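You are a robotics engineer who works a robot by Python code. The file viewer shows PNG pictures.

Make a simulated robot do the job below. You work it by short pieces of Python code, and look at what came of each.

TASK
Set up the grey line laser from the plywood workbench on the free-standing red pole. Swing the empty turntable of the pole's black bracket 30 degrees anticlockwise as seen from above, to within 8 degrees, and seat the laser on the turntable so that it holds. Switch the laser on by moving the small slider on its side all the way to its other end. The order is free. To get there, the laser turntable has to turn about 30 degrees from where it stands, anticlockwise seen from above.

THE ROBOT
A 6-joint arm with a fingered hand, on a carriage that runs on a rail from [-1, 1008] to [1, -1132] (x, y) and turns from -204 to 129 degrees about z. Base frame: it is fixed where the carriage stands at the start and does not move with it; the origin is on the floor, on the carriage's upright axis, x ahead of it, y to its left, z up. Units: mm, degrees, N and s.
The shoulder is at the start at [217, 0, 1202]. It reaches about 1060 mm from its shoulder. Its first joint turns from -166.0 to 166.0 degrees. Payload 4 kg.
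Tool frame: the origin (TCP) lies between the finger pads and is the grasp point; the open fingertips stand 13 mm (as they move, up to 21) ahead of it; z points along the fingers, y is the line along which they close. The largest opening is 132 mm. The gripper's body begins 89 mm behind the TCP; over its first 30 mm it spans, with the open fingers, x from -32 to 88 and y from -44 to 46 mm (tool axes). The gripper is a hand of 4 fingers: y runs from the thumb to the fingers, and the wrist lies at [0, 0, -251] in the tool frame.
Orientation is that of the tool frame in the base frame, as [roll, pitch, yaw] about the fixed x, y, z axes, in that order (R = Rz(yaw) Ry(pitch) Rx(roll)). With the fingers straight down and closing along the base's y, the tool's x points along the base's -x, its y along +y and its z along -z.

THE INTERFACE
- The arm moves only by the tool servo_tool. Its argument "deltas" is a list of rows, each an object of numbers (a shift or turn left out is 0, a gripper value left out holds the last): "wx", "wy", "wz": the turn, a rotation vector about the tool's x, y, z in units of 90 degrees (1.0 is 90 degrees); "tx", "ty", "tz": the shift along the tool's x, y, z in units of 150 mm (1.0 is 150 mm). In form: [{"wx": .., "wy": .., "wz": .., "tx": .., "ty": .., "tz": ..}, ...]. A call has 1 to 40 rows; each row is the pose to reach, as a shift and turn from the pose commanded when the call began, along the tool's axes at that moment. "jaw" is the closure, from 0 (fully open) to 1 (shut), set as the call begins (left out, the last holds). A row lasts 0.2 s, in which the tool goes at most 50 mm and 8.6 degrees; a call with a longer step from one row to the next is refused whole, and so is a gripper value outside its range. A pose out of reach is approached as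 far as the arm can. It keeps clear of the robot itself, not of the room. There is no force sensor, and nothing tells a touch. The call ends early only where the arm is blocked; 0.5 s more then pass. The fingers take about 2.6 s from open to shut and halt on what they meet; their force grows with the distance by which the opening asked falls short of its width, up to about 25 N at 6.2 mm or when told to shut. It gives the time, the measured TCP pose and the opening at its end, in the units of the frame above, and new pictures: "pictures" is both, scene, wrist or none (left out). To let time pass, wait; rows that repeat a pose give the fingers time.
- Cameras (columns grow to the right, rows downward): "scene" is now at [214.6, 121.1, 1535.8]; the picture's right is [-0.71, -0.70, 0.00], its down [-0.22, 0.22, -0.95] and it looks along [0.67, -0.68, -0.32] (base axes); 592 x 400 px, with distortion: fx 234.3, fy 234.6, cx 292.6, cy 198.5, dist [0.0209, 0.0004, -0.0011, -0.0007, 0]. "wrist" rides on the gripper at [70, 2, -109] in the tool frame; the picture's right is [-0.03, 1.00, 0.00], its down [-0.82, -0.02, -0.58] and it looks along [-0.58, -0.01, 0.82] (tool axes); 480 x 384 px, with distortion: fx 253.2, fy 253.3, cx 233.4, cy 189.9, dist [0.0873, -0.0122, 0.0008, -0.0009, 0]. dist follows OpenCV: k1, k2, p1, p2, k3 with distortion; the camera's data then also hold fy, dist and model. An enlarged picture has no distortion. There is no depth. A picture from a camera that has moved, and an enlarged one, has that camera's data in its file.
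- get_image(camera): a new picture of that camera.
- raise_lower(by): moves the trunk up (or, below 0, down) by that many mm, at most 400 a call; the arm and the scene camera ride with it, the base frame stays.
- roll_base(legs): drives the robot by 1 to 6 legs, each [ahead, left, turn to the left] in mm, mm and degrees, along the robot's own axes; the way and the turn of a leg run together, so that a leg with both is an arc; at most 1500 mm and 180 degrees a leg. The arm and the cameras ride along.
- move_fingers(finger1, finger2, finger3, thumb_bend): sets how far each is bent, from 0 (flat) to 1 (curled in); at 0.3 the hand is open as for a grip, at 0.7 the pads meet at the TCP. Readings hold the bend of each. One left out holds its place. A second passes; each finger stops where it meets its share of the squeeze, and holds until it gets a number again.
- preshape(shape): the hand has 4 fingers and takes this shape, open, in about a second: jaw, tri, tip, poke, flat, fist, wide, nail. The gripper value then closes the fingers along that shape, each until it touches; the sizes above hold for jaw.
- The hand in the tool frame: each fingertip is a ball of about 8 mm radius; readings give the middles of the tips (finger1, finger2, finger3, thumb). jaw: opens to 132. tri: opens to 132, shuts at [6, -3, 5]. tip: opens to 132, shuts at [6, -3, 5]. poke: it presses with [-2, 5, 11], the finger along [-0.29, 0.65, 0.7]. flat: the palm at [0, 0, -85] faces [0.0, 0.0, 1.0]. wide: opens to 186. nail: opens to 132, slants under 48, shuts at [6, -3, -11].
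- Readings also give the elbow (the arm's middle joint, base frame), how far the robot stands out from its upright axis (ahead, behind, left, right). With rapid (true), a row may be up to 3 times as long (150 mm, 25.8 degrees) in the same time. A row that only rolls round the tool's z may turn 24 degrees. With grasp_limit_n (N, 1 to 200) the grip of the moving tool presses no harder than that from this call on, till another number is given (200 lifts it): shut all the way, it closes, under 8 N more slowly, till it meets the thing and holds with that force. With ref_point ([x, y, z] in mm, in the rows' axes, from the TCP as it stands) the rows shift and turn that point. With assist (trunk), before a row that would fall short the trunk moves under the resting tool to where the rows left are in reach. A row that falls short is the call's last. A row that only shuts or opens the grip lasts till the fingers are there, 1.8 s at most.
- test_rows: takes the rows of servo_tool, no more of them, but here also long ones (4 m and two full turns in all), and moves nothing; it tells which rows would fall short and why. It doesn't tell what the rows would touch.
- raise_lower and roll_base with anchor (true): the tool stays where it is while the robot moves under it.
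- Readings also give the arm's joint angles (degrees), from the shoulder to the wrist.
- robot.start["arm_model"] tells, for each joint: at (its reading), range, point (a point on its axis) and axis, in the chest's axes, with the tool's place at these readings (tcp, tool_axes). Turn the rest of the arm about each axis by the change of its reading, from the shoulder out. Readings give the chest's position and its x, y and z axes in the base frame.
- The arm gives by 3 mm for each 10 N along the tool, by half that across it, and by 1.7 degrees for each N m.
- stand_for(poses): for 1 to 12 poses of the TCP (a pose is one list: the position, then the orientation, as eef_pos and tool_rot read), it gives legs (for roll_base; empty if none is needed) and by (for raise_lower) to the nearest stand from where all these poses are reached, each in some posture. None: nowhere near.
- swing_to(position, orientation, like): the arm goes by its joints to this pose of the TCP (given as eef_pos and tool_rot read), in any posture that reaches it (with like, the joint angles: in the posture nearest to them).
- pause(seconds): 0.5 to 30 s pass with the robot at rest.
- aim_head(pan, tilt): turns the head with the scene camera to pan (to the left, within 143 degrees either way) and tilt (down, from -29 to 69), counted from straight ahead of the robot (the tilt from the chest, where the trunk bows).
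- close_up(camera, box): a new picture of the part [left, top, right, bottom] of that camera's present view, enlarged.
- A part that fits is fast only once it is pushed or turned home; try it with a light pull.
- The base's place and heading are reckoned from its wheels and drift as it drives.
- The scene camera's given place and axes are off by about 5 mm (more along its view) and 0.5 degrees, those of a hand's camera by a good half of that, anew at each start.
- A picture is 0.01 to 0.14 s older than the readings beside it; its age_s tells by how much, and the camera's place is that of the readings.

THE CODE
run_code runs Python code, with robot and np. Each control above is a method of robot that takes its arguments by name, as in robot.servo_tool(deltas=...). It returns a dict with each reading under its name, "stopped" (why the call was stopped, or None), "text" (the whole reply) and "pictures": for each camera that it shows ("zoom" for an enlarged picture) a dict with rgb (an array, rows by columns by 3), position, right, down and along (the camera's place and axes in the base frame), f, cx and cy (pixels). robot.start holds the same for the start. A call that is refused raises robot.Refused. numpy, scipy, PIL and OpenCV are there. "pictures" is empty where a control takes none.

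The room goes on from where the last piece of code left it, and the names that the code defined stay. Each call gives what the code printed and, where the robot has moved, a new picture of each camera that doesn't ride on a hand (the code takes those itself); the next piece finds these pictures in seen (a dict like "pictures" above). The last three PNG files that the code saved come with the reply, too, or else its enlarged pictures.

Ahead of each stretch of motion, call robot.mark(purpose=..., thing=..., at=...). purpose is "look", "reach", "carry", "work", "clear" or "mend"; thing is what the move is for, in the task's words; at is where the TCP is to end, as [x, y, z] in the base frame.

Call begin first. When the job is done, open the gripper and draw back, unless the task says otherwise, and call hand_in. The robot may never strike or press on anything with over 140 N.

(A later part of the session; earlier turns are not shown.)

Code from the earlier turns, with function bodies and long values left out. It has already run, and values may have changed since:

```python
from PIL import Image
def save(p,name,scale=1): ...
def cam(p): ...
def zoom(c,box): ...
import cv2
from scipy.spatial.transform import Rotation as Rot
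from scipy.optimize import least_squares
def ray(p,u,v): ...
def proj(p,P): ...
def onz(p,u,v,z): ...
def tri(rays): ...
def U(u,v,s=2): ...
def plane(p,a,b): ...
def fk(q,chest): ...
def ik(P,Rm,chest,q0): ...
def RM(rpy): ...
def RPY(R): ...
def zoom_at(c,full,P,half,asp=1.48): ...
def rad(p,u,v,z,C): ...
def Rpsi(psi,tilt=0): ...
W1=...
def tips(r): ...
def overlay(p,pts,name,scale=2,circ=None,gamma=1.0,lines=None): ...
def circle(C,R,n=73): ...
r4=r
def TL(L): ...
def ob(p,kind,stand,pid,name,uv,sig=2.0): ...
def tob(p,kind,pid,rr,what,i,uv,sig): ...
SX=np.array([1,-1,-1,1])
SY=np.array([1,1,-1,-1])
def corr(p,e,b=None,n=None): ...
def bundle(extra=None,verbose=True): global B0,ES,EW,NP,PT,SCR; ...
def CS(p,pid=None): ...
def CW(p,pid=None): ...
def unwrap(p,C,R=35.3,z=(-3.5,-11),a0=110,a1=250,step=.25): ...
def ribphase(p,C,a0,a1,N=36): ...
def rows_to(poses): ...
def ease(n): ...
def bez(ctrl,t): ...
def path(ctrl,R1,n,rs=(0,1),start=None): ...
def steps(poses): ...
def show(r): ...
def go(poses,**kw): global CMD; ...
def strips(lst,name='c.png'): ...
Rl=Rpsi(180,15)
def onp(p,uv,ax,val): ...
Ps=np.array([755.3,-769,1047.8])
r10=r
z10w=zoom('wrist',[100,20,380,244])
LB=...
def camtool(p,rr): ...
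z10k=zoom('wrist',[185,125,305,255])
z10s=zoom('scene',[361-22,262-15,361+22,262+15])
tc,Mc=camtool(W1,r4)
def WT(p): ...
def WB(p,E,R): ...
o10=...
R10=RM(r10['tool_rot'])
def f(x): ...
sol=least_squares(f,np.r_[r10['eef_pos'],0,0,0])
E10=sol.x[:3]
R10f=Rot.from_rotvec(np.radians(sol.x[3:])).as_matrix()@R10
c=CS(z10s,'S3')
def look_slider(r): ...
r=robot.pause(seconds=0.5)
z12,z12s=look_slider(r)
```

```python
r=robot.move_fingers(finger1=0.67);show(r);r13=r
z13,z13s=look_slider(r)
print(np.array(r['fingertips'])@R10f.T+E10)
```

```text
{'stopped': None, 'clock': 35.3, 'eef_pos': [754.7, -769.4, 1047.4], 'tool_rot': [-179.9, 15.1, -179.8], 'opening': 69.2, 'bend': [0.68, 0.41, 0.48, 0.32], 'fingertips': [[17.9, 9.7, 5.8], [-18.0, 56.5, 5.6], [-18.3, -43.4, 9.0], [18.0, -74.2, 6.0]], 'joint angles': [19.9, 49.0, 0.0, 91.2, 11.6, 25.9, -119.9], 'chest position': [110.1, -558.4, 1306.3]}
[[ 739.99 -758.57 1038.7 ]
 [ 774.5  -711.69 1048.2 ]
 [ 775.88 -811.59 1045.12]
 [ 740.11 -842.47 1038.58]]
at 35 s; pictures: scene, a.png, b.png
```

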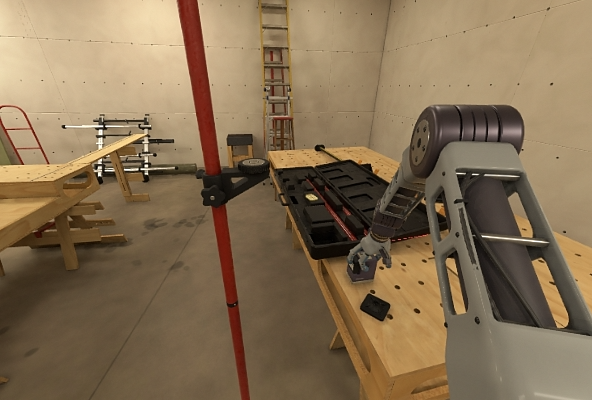

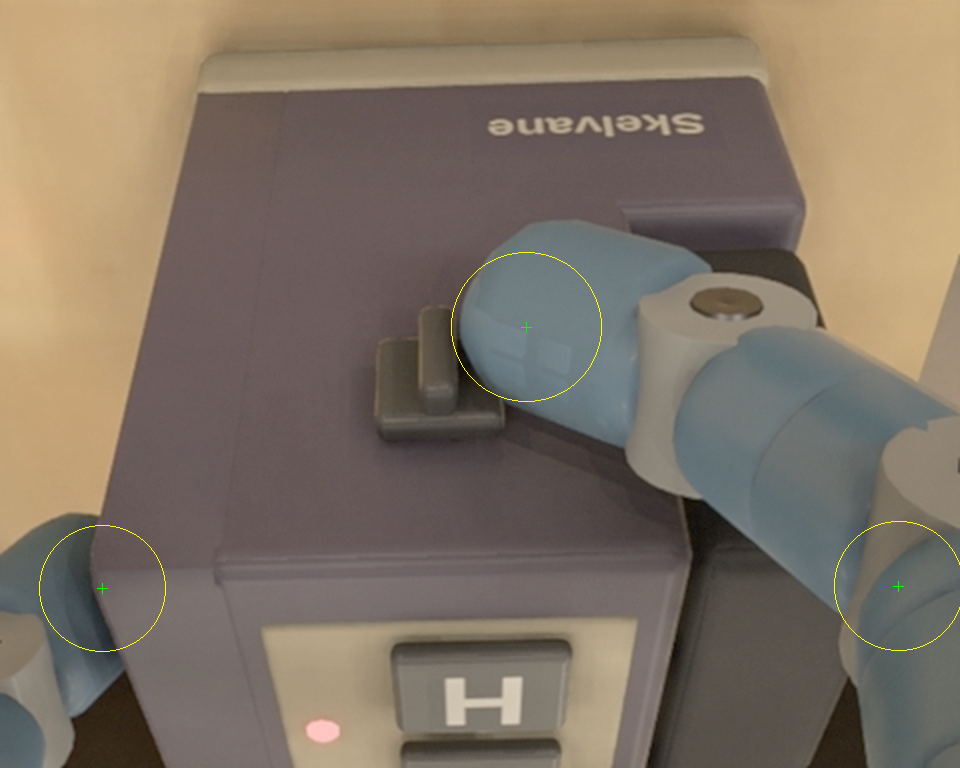

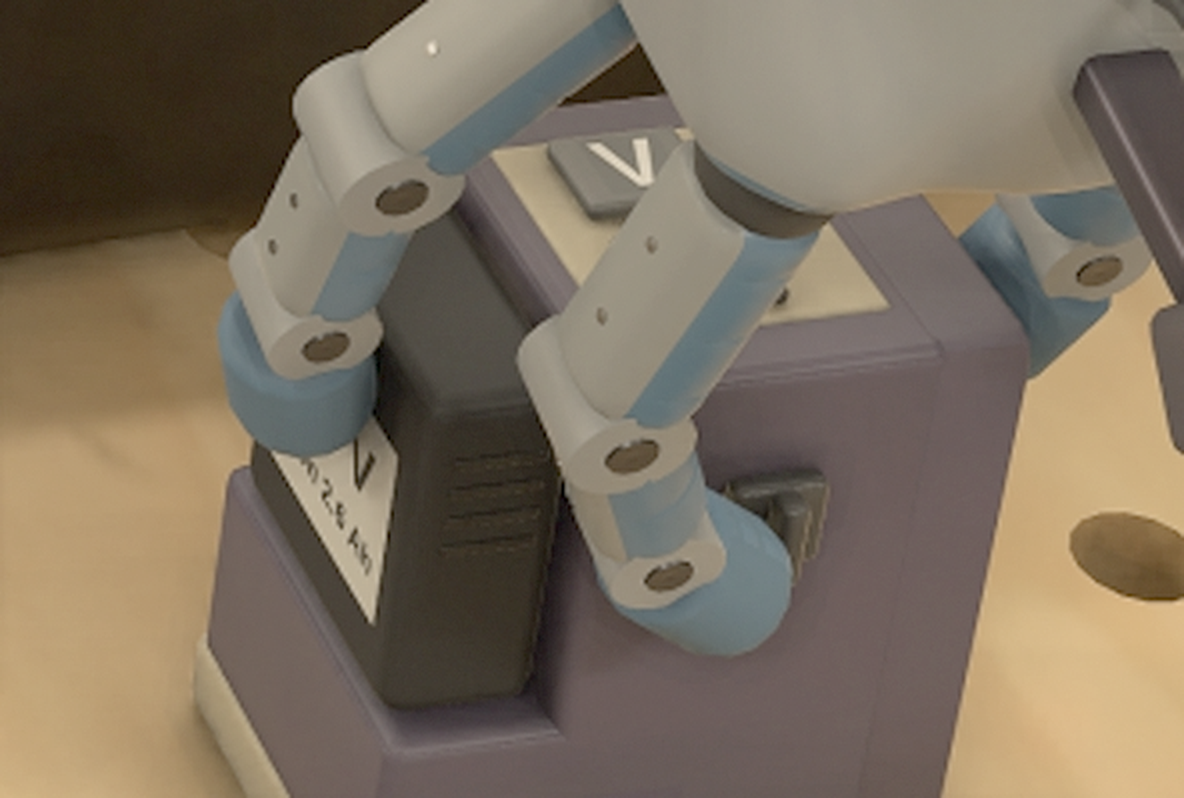

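```python
r=robot.move_fingers(finger1=0.705);show(r);r14=r
z14,z14s=look_slider(r)
def mt(a,b,box):
    x0,y0,x1,y1=[int(v/2) for v in box]
    A=cv2.resize(a['rgb'],None,fx=4,fy=4,interpolation=cv2.INTER_CUBIC);B=cv2.resize(b['rgb'],None,fx=4,fy=4,interpolation=cv2.INTER_CUBIC)
    T=A[4*y0:4*y1,4*x0:4*x1];m=cv2.matchTemplate(B,T,cv2.TM_CCOEFF_NORMED);_,mx,_,l=cv2.minMaxLoc(m);return (l[0]-4*x0)/2,(l[1]-4*y0)/2,round(mx,2)
for n,b in[('slider',(365,325,450,450)),('logo',(480,100,720,150)),('H',(380,630,580,740))]: print(n,mt(z13,z14,b),mt(z13,z12,b))
```

```text
{'stopped': None, 'clock': 36.6, 'eef_pos': [754.7, -769.5, 1047.3], 'tool_rot': [-179.9, 15.1, -179.8], 'opening': 67.7, 'bend': [0.69, 0.41, 0.48, 0.32], 'fingertips': [[17.8, 9.3, 6.1], [-18.0, 56.5, 5.6], [-17.8, -42.9, 7.6], [18.0, -74.2, 6.0]], 'joint angles': [19.9, 49.1, 0.0, 91.2, 11.6, 26.0, -119.9], 'chest position': [110.1, -558.4, 1306.3]}
slider (-1.5, 0.5, 0.95) (118.0, -2.0, 0.83)
logo (-1.0, 0.0, 0.99) (6.5, 1.5, 0.98)
H (-0.5, 0.5, 0.99) (7.0, 0.5, 0.99)
at 37 s; pictures: scene, a.png, b.png
```

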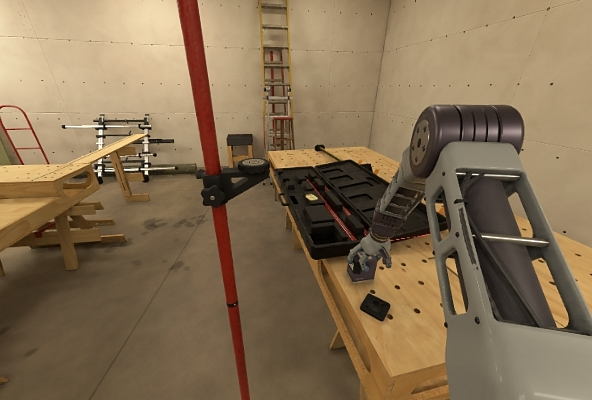

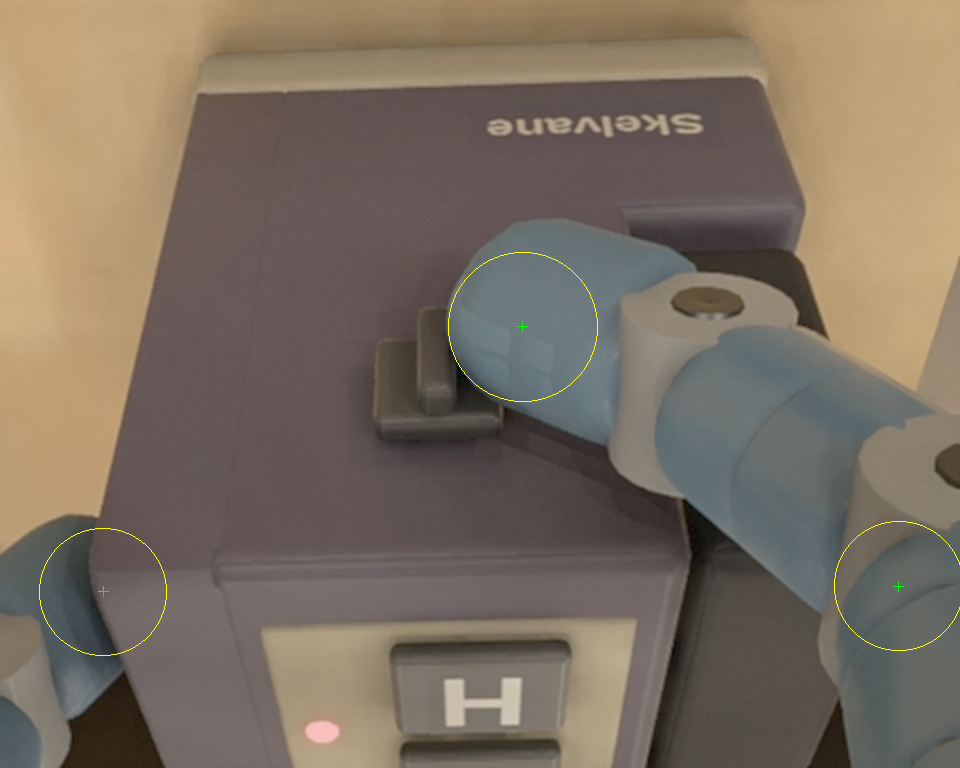

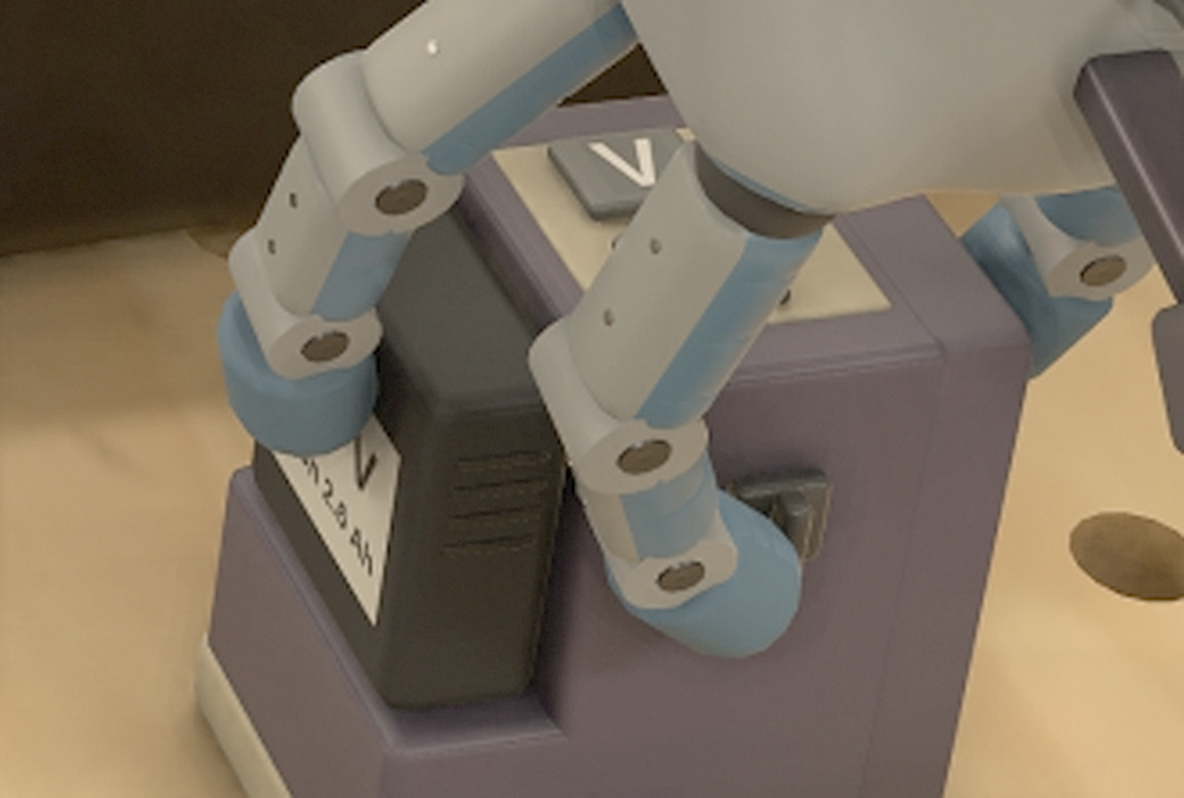

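```python
robot.mark(purpose='clear',thing='slider of the line laser',at=Ps.tolist())
r=go([(Ps,Rl)],jaw=0.0,pictures='wrist');r15=r
z15,z15s=look_slider(r)
for n,b in[('slider',(365,325,450,450)),('logo',(480,100,720,150)),('H',(380,630,580,740))]: print(n,mt(z14,z15,b))
```

```text
{'stopped': None, 'clock': 37.3, 'eef_pos': [756.3, -766.9, 1048.4], 'tool_rot': [-179.9, 15.2, -179.8], 'opening': 98.5, 'bend': [0.68, 0.4, 0.47, 0.3], 'fingertips': [[18.2, 9.8, 5.5], [-17.9, 56.6, 4.7], [-18.5, -44.9, 8.1], [17.6, -75.5, 5.0]], 'joint angles': [19.9, 49.0, 0.0, 91.2, 11.7, 25.9, -119.9], 'chest position': [110.0, -558.4, 1306.3]}
err [1.  2.1 0.6]
slider (-2.5, -6.0, 0.89)
logo (-2.5, -4.5, 0.99)
H (-3.0, -7.0, 0.99)
at 38 s; pictures: scene, a.png, b.png
```

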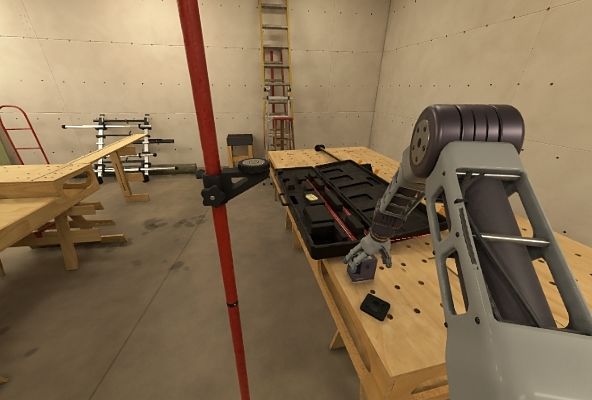

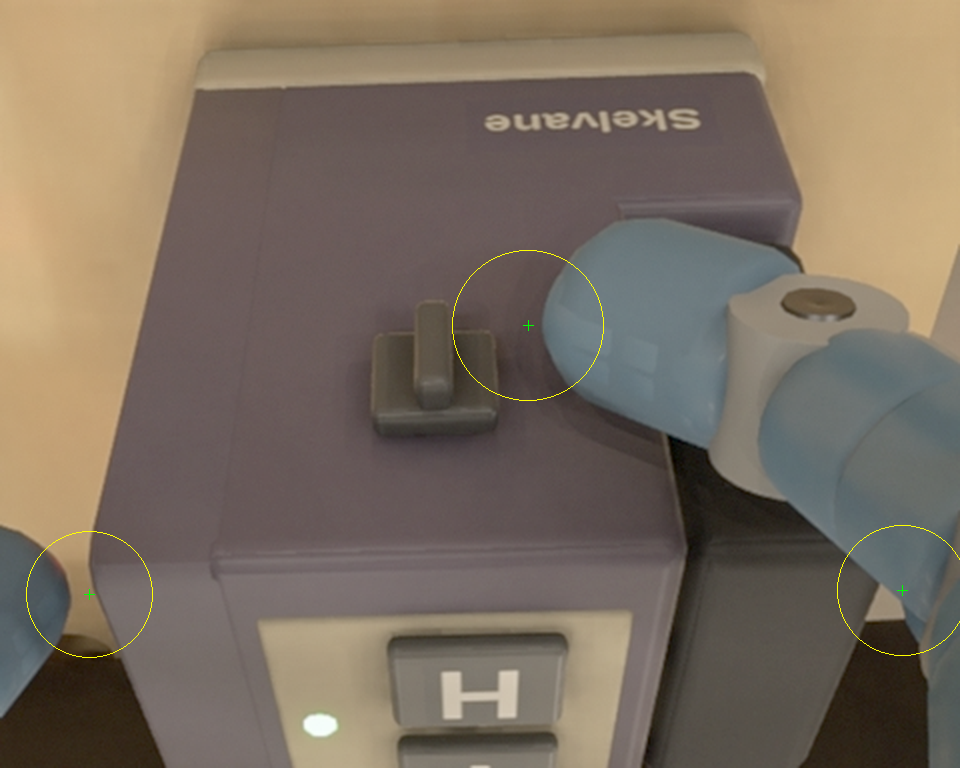

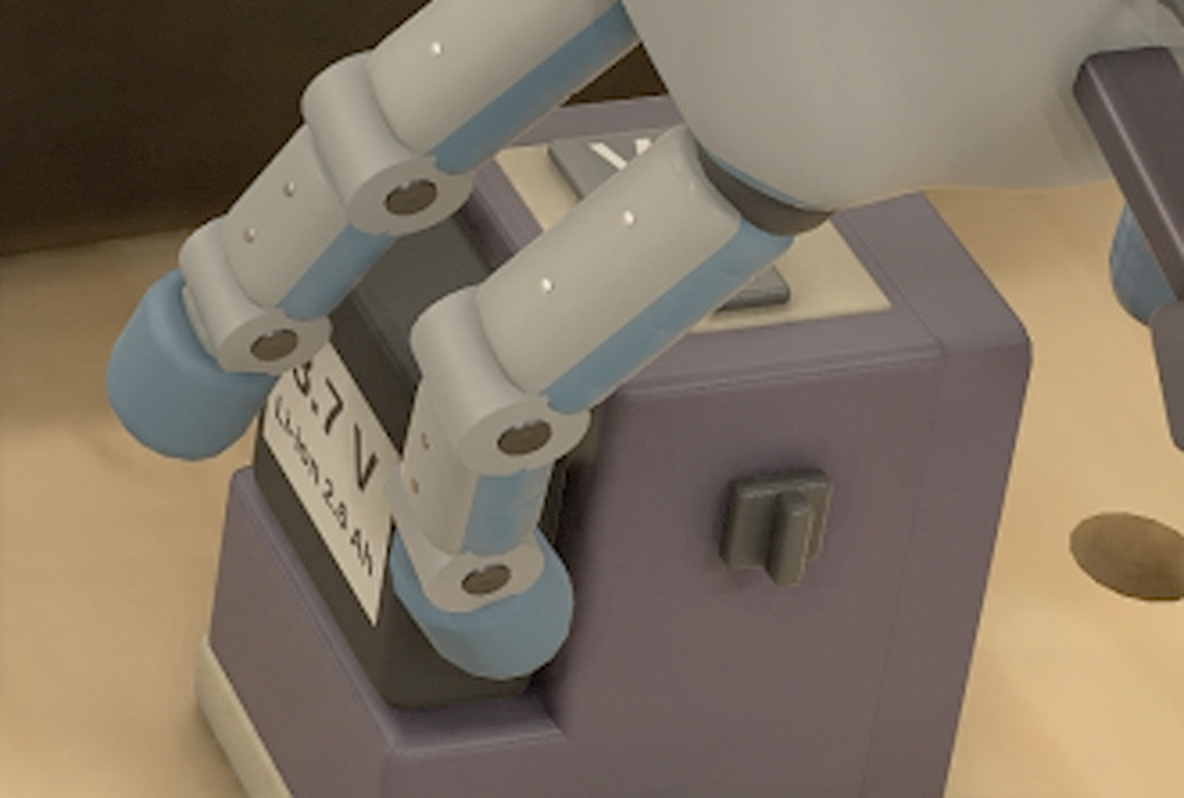

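```python
t=robot.test_rows(deltas=[{'tz':0.0}]);print(t['text'])
W=robot.get_image(camera='wrist')['pictures']['wrist'];save(W,'a.png',2)
```

```text
every row is in reach
fingertips at the last pose, as now bent (base frame): [[739.0, -710.0, 1037.0], [774.0, -695.0, 1047.0], [774.0, -842.0, 1048.0], [739.0, -843.0, 1038.0]]
at 38 s; pictures: scene, a.png
```

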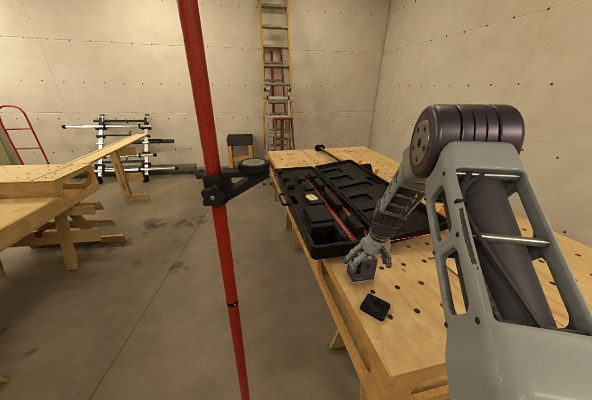

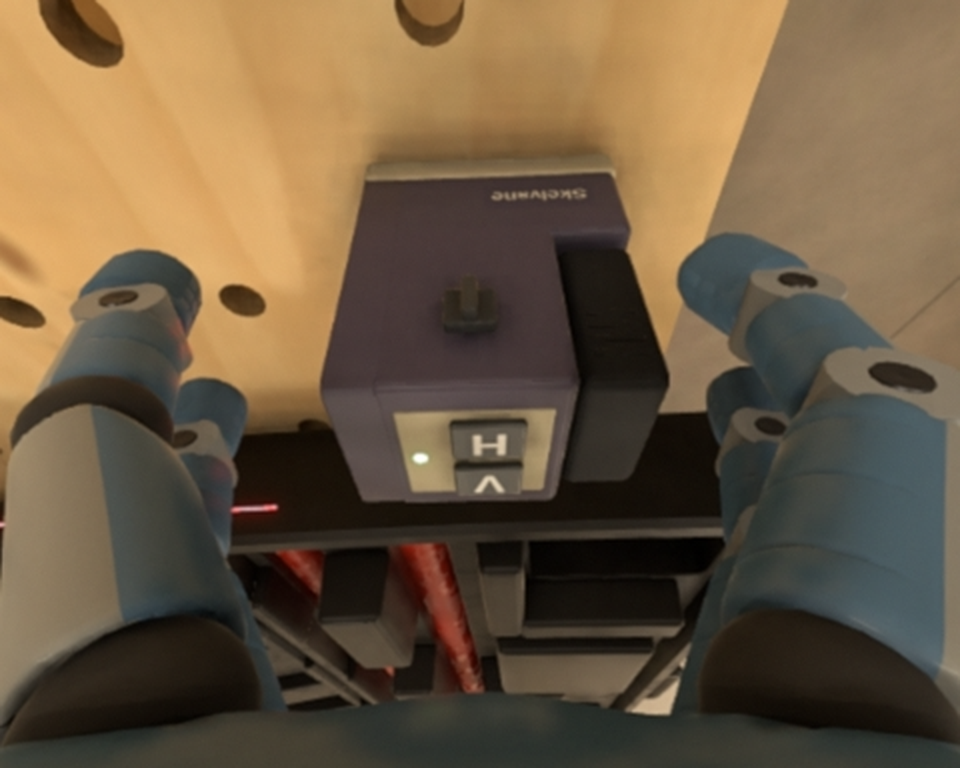

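```python
Pq=np.array([778.1,-762,1040.])
robot.mark(purpose='reach',thing='line laser',at=Pq.tolist())
r=go(path([Ps+[0,9,0],Pq],Rl,5),jaw=0.0)
r=go([(Pq,Rl)],jaw=1.0,pictures='wrist');r16=r
z16=zoom('wrist',[100,40,380,264]);z16s=zoom('scene',[361-30,262-20,361+30,262+20])
overlay(WT(z16),np.array(r['fingertips']),'a.png',circ=8,gamma=.6);overlay(z16s,None,'b.png',gamma=.6)
```

```text
{'stopped': None, 'clock': 39.8, 'eef_pos': [778.1, -762.9, 1041.0], 'tool_rot': [-179.9, 15.2, -179.9], 'opening': 131.6, 'bend': [0.3, 0.3, 0.3, 0.3], 'fingertips': [[18.4, 74.2, 4.6], [-17.8, 74.0, 5.3], [-18.1, -72.8, 4.8], [18.0, -74.9, 5.4]], 'joint angles': [18.6, 51.7, 0.0, 86.7, 10.3, 27.6, -117.2], 'chest position': [110.2, -558.4, 1306.2]}
err [ 0.  -0.9  1. ]
{'stopped': None, 'clock': 42.5, 'eef_pos': [777.9, -762.7, 1041.1], 'tool_rot': [-179.9, 15.2, -179.8], 'opening': 86.4, 'bend': [0.44, 0.45, 0.43, 0.44], 'fingertips': [[18.2, 49.5, 5.4], [-18.2, 48.8, 5.7], [-17.7, -52.3, 5.2], [18.3, -52.9, 6.7]], 'joint angles': [18.5, 51.6, 0.0, 86.8, 10.3, 27.5, -117.3], 'chest position': [110.0, -558.3, 1306.3]}
err [-0.2 -0.7  1.1]
at 43 s; pictures: scene, a.png, b.png
```

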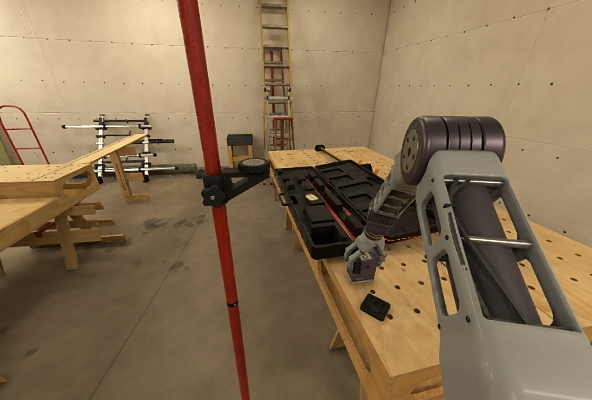

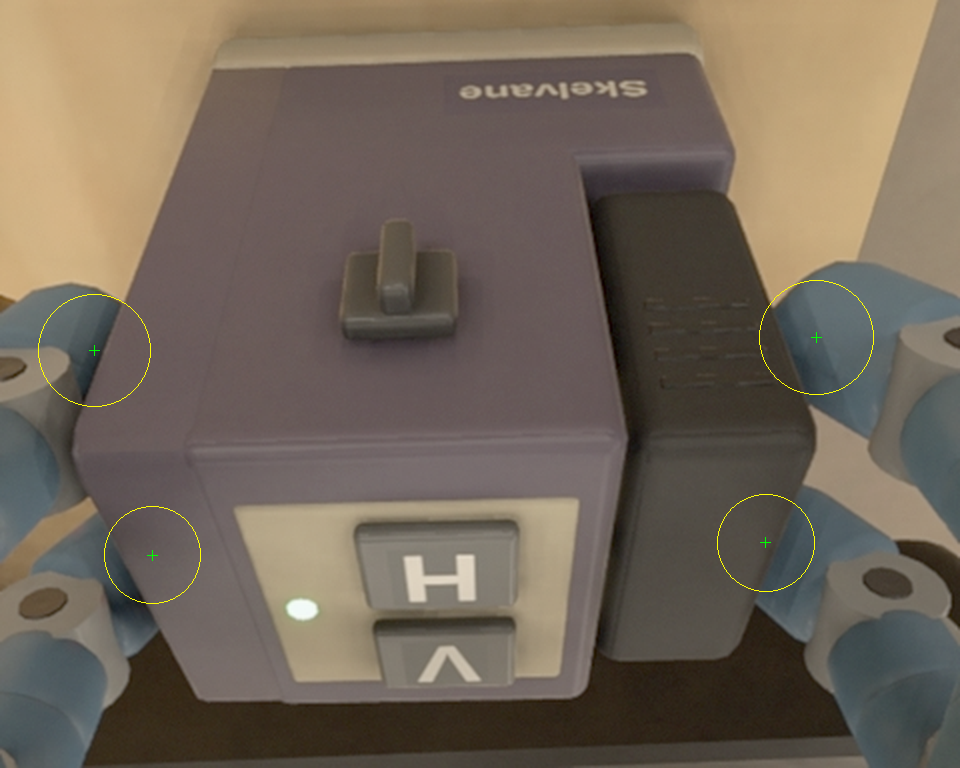

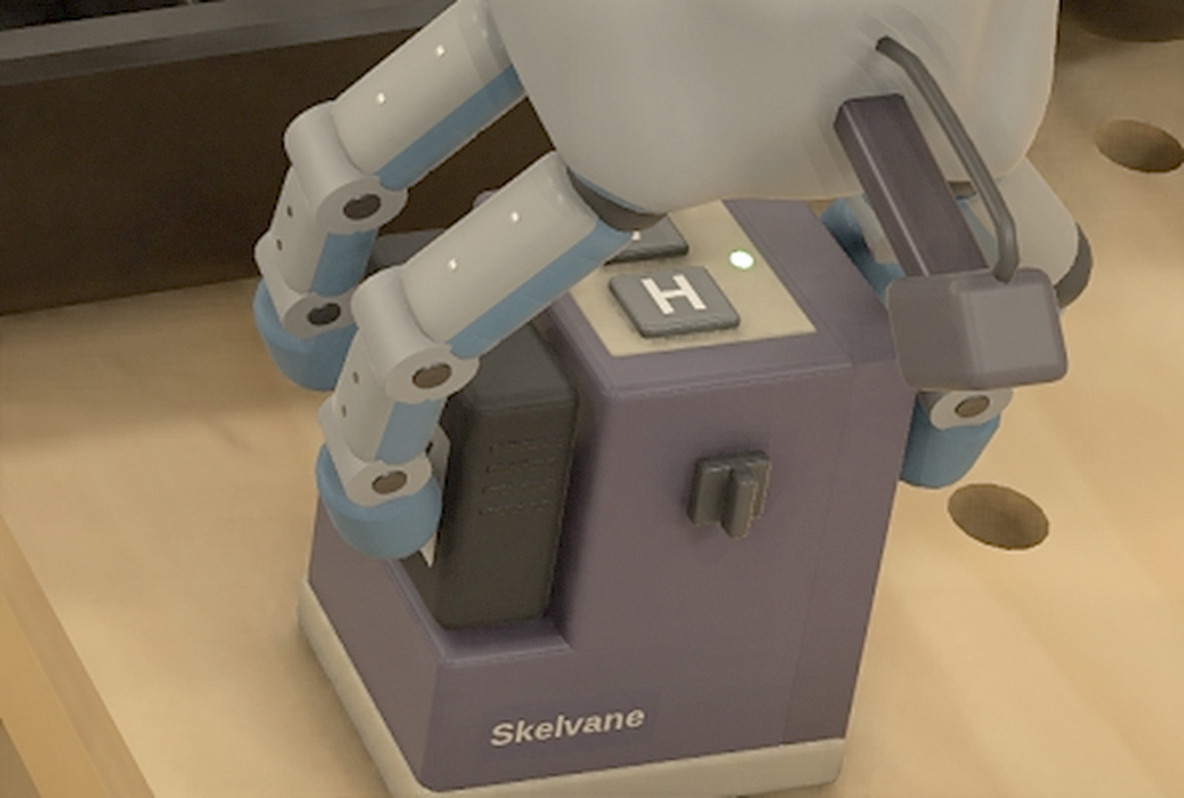

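```python
def pnp(obs,R0,E0,sr=.3):
    def f(x):
        R=Rot.from_rotvec(np.radians(x[3:])).as_matrix()@R0
        return np.r_[np.ravel([(proj(WB(p,x[:3],R),PT[n])[0]-U(*uv))/(1.5 if n[:2]=='kp' else 3) for p,n,uv in obs]),x[3:]/sr]
    sol=least_squares(f,np.r_[E0,0,0,0]);print(sol.x,sol.fun)
    return sol.x[:3],Rot.from_rotvec(np.radians(sol.x[3:])).as_matrix()@R0
o16=[(z16,'kp_fr',(233,506)),(z16,'kp_br',(579,498)),(z16,'kp_fl',(293,682)),(z16,'kp_bl',(559,676)),(z16,'led',(302,608)),(z16,'notch',(575,152))]
E16,R16=pnp(o16,RM(r16['tool_rot']),r16['eef_pos'],.5)
BC=np.array([779.9,-760.1,958.])
bt=R16.T@(BC-E16);print('base centre in tool',bt)
TT=PT['tt'].copy()
Rp=Rpsi(255,15)
Pseat=TT-Rp@bt;print(Pseat)
Ph=Pseat+[0,0,20]
robot.mark(purpose='carry',thing='line laser',at=Pseat.tolist())
ps=path([Pq+[0,0,220],[740,-720,1600],[650,-520,1625],Ph+[0,0,22],Ph],Rp,30,rs=(0.12,0.9));print(steps(ps))
print(np.array([P+R@bt for P,R in ps]))
t=robot.test_rows(deltas=rows_to(ps));print(t['text'])
```

```text
[ 778.85 -759.84 1041.55   -0.03    0.1    -0.17] [ 0.07  0.39  0.36 -0.1  -0.46 -0.74  0.1   0.25 -0.05  0.04 -0.39  0.14 -0.07  0.2  -0.33]
base centre in tool [20.75 -0.07 80.94]
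[ 640.98 -383.91 1564.08]
(np.float64(40.44752503626578), np.float64(4.912988344218885))
[[ 779.   -762.07  958.82]
 [ 778.98 -762.04  965.82]
 [ 778.87 -761.92  977.22]
 [ 778.61 -761.61  992.79]
 [ 778.09 -760.96 1012.27]
 [ 777.22 -759.81 1035.36]
 [ 775.89 -757.95 1061.73]
 [ 774.01 -755.15 1091.03]
 [ 771.46 -751.21 1122.87]
 [ 768.17 -745.86 1156.81]
 [ 764.04 -738.84 1192.37]
 [ 759.   -729.88 1229.02]
 [ 753.   -718.69 1266.19]
 [ 746.   -705.02 1303.2 ]
 [ 738.03 -688.63 1339.35]
 [ 729.13 -669.38 1373.84]
 [ 719.45 -647.28 1405.84]
 [ 709.2  -622.49 1434.54]
 [ 698.68 -595.46 1459.22]
 [ 688.28 -566.89 1479.4 ]
 [ 678.38 -537.66 1494.89]
 [ 669.34 -508.76 1505.84]
 [ 661.43 -481.16 1512.69]
 [ 654.84 -455.73 1516.04]
 [ 649.67 -433.2  1516.58]
 [ 645.85 -414.16 1514.96]
 [ 643.3  -399.14 1511.77]
 [ 641.86 -388.7  1507.48]
 [ 641.34 -383.64 1502.81]
 [ 641.29 -383.06 1500.53]]
every row is in reach
fingertips at the last pose, as now bent (base frame): [[588.0, -386.0, 1575.0], [599.0, -353.0, 1583.0], [696.0, -379.0, 1584.0], [688.0, -413.0, 1574.0]]
at 43 s; pictures: scene
```

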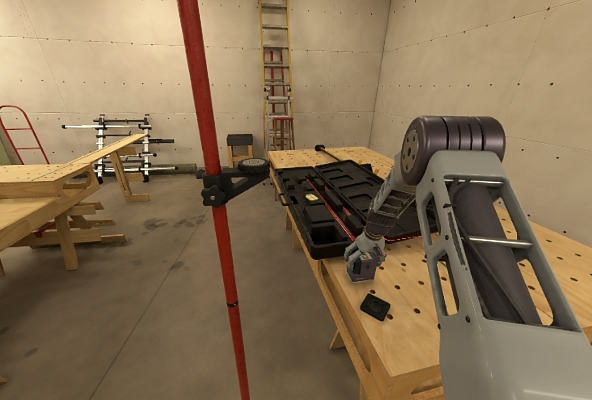

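```python
r=go(ps,pictures='wrist');r17=r
z17=zoom('wrist',[100,40,380,264]);z17s=zoom('scene',[254-52,140-35,254+52,140+35])
def laser_lines(E,R,Em,Rm):
    L=[np.array([[750.4,-717,958],[750.4,-803.2,958],[809.4,-803.2,958],[809.4,-717,958],[750.4,-717,958]]),LB]
    return [((l-Em)@Rm)@R.T+E for l in L]
overlay(WT(z17),np.array(r['fingertips']),'a.png',circ=8,gamma=.6)
overlay(CS(z17s,'S3'),None,'b.png',gamma=.7,lines=laser_lines(np.array(r['eef_pos']),RM(r['tool_rot']),E16,R16)+[circle(TT,24)])
for n,b in[('slider',(335,240,465,345)),('logo',(450,70,660,110)),('H',(350,515,530,615))]: print(n,mt(z16,z17,b))
save(r['pictures']['wrist'],'c.png',2)
```

```text
{'stopped': None, 'clock': 49.0, 'eef_pos': [640.8, -383.7, 1584.3], 'tool_rot': [-179.9, 15.0, -105.0], 'opening': 79.0, 'bend': [0.47, 0.47, 0.46, 0.46], 'fingertips': [[17.8, 46.5, 5.1], [-18.5, 46.8, 5.0], [-17.2, -47.6, 5.4], [17.9, -48.9, 5.2]], 'joint angles': [-12.3, 18.5, 0.0, 57.2, 13.4, 97.0, -150.2], 'chest position': [110.1, -558.3, 1306.3]}
err [-0.18  0.21  0.22]
slider (8.0, -2.5, 0.87)
logo (1.0, -0.5, 0.98)
H (9.5, -4.0, 0.93)
at 49 s; pictures: scene, a.png, b.png, c.png
```

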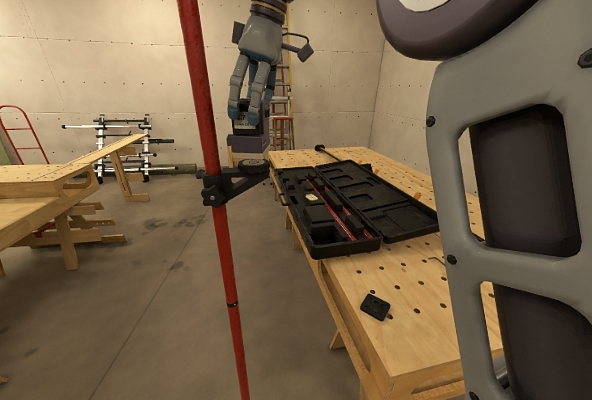

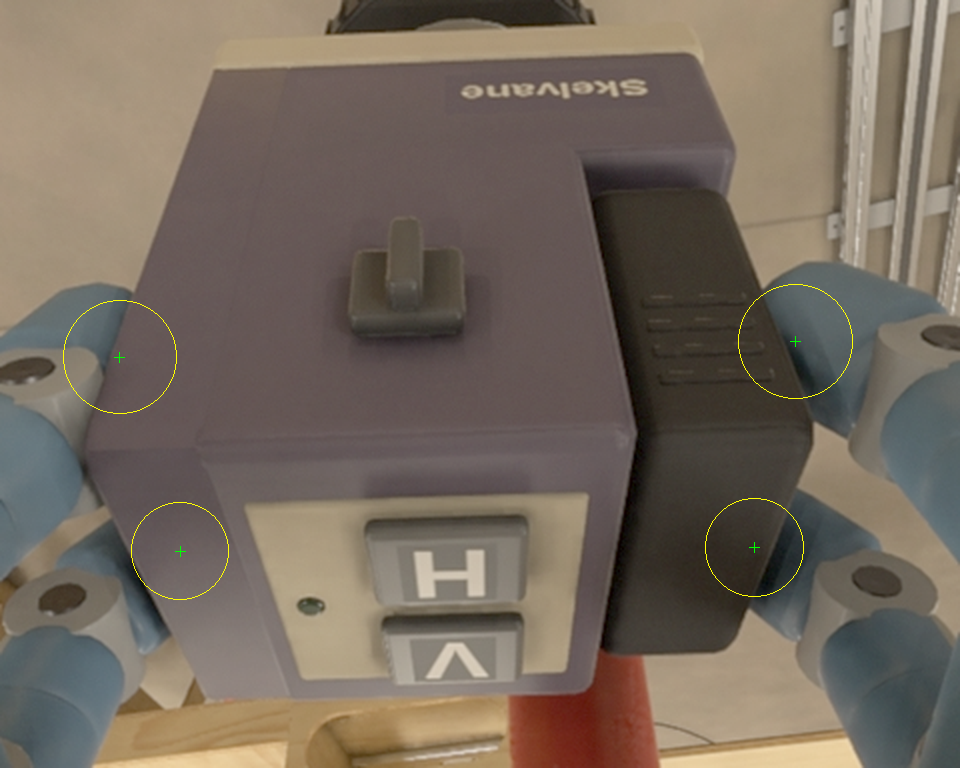

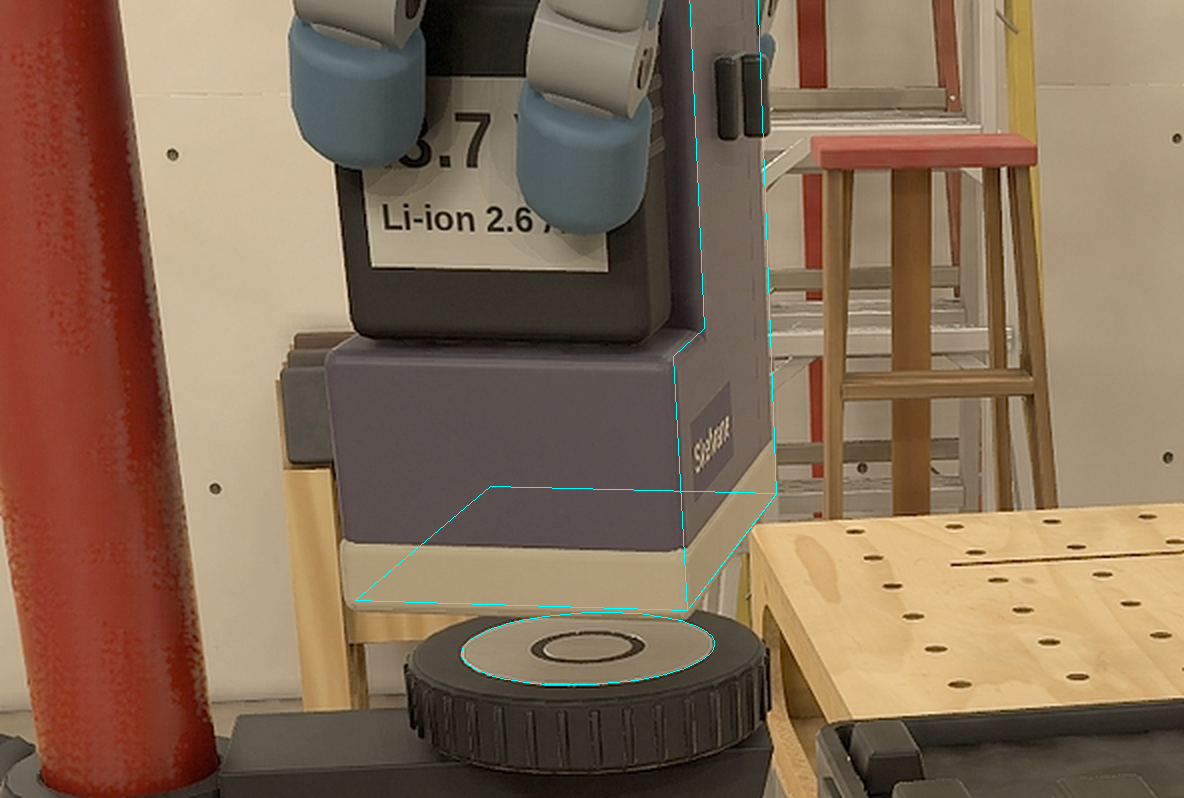

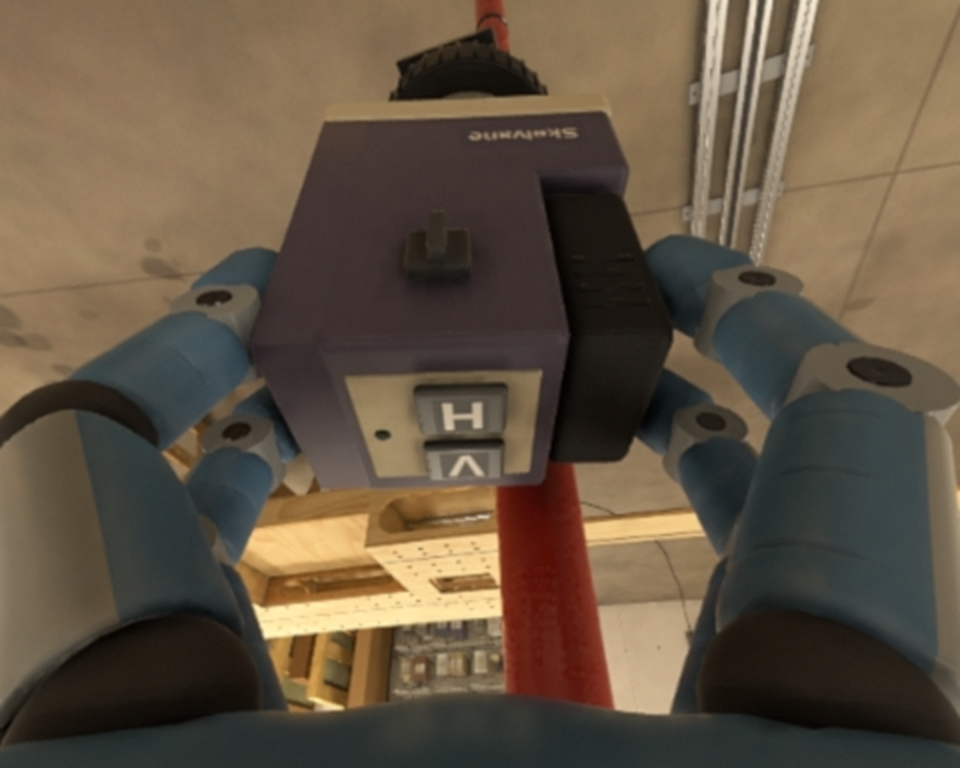

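```python
import time
ims=[]
for i in range(8):
    rr=robot.get_image(camera='wrist');p=rr['pictures']['wrist']
    ims.append(p['rgb'][200:236,173:209]);print(p['rgb'][216:219,190:193].reshape(-1,3).mean(0))
    time.sleep(.17)
Image.fromarray(np.hstack(ims)).resize((36*8*4,36*4)).save('a.png')
z18=zoom('wrist',[100,40,380,264]);overlay(z18,None,'b.png',gamma=.6)
overlay(z16,None,'c.png',gamma=.6)
```

```text
[42.56 41.44 25.11]
[42.78 41.78 25.33]
[44.22 42.67 25.67]
[43.22 42.22 24.67]
[42.67 40.89 24.22]
[45.78 44.33 27.  ]
[48.78 47.11 29.33]
[44.22 43.   26.11]
at 49 s; pictures: a.png, b.png, c.png
```

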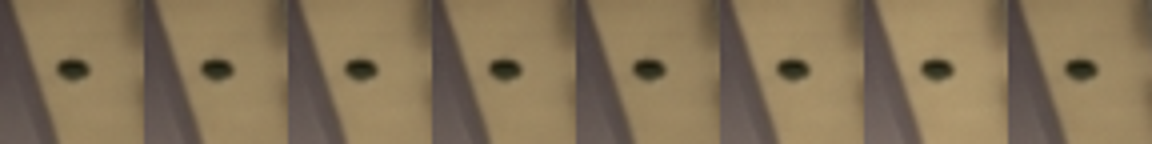

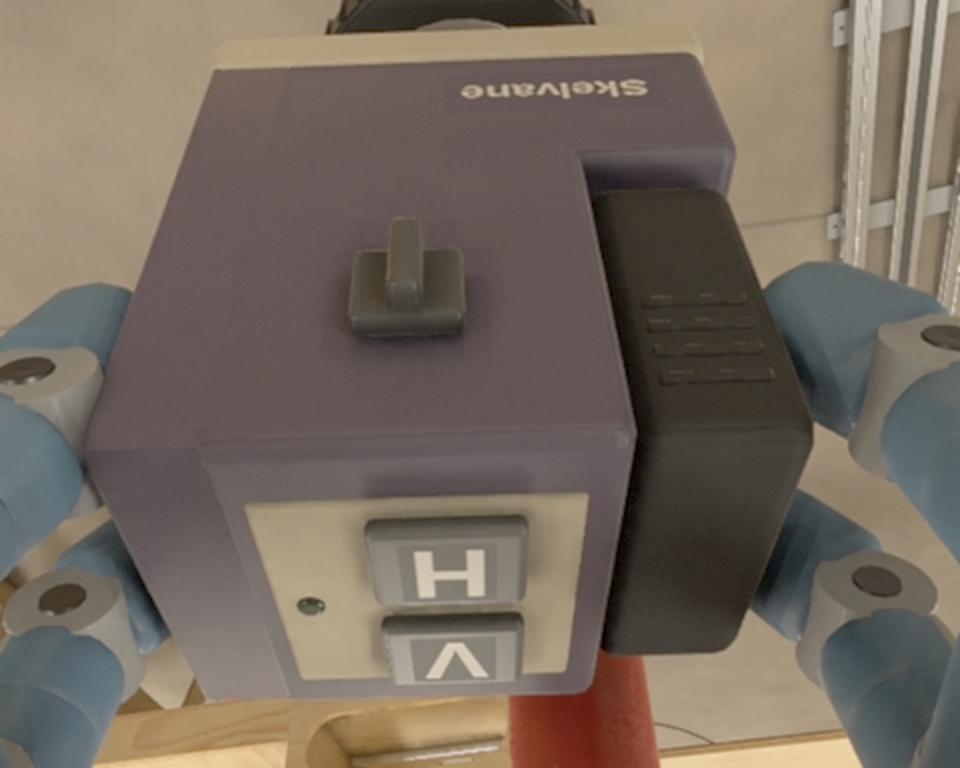

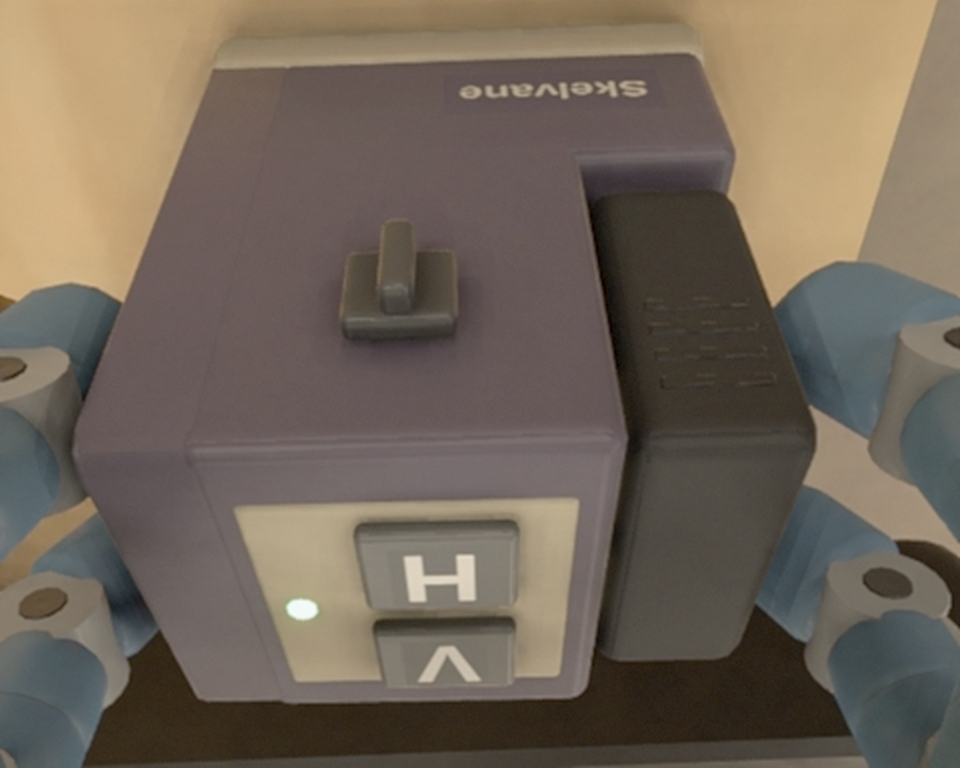

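```python
Pd=Pseat+[0,-0.4,-0.8]
r=go(path([Pd],Rp,7),pictures='wrist');r19=r
z19=zoom('wrist',[100,20,380,244]);z19s=zoom('scene',[254-52,140-35,254+52,140+35]);z19t=zoom('scene',[254-22,164-15,254+22,164+15])
overlay(z19,None,'a.png',gamma=.6)
overlay(CS(z19s,'S3'),None,'b.png',gamma=.7,lines=laser_lines(np.array(r['eef_pos']),RM(r['tool_rot']),E16,R16)+[circle(TT,24)])
overlay(z19t,None,'c.png',gamma=.7)
```

```text
{'stopped': None, 'clock': 50.6, 'eef_pos': [641.1, -385.2, 1565.2], 'tool_rot': [180.0, 15.1, -105.0], 'opening': 79.0, 'bend': [0.47, 0.47, 0.46, 0.46], 'fingertips': [[17.8, 46.5, 5.1], [-18.5, 46.8, 5.0], [-17.2, -47.6, 5.4], [17.9, -48.9, 5.2]], 'joint angles': [-12.2, 17.4, 0.0, 61.7, 13.4, 93.7, -151.1], 'chest position': [110.0, -558.4, 1306.3]}
err [ 0.12 -0.89  1.92]
at 51 s; pictures: scene, a.png, b.png, c.png
```

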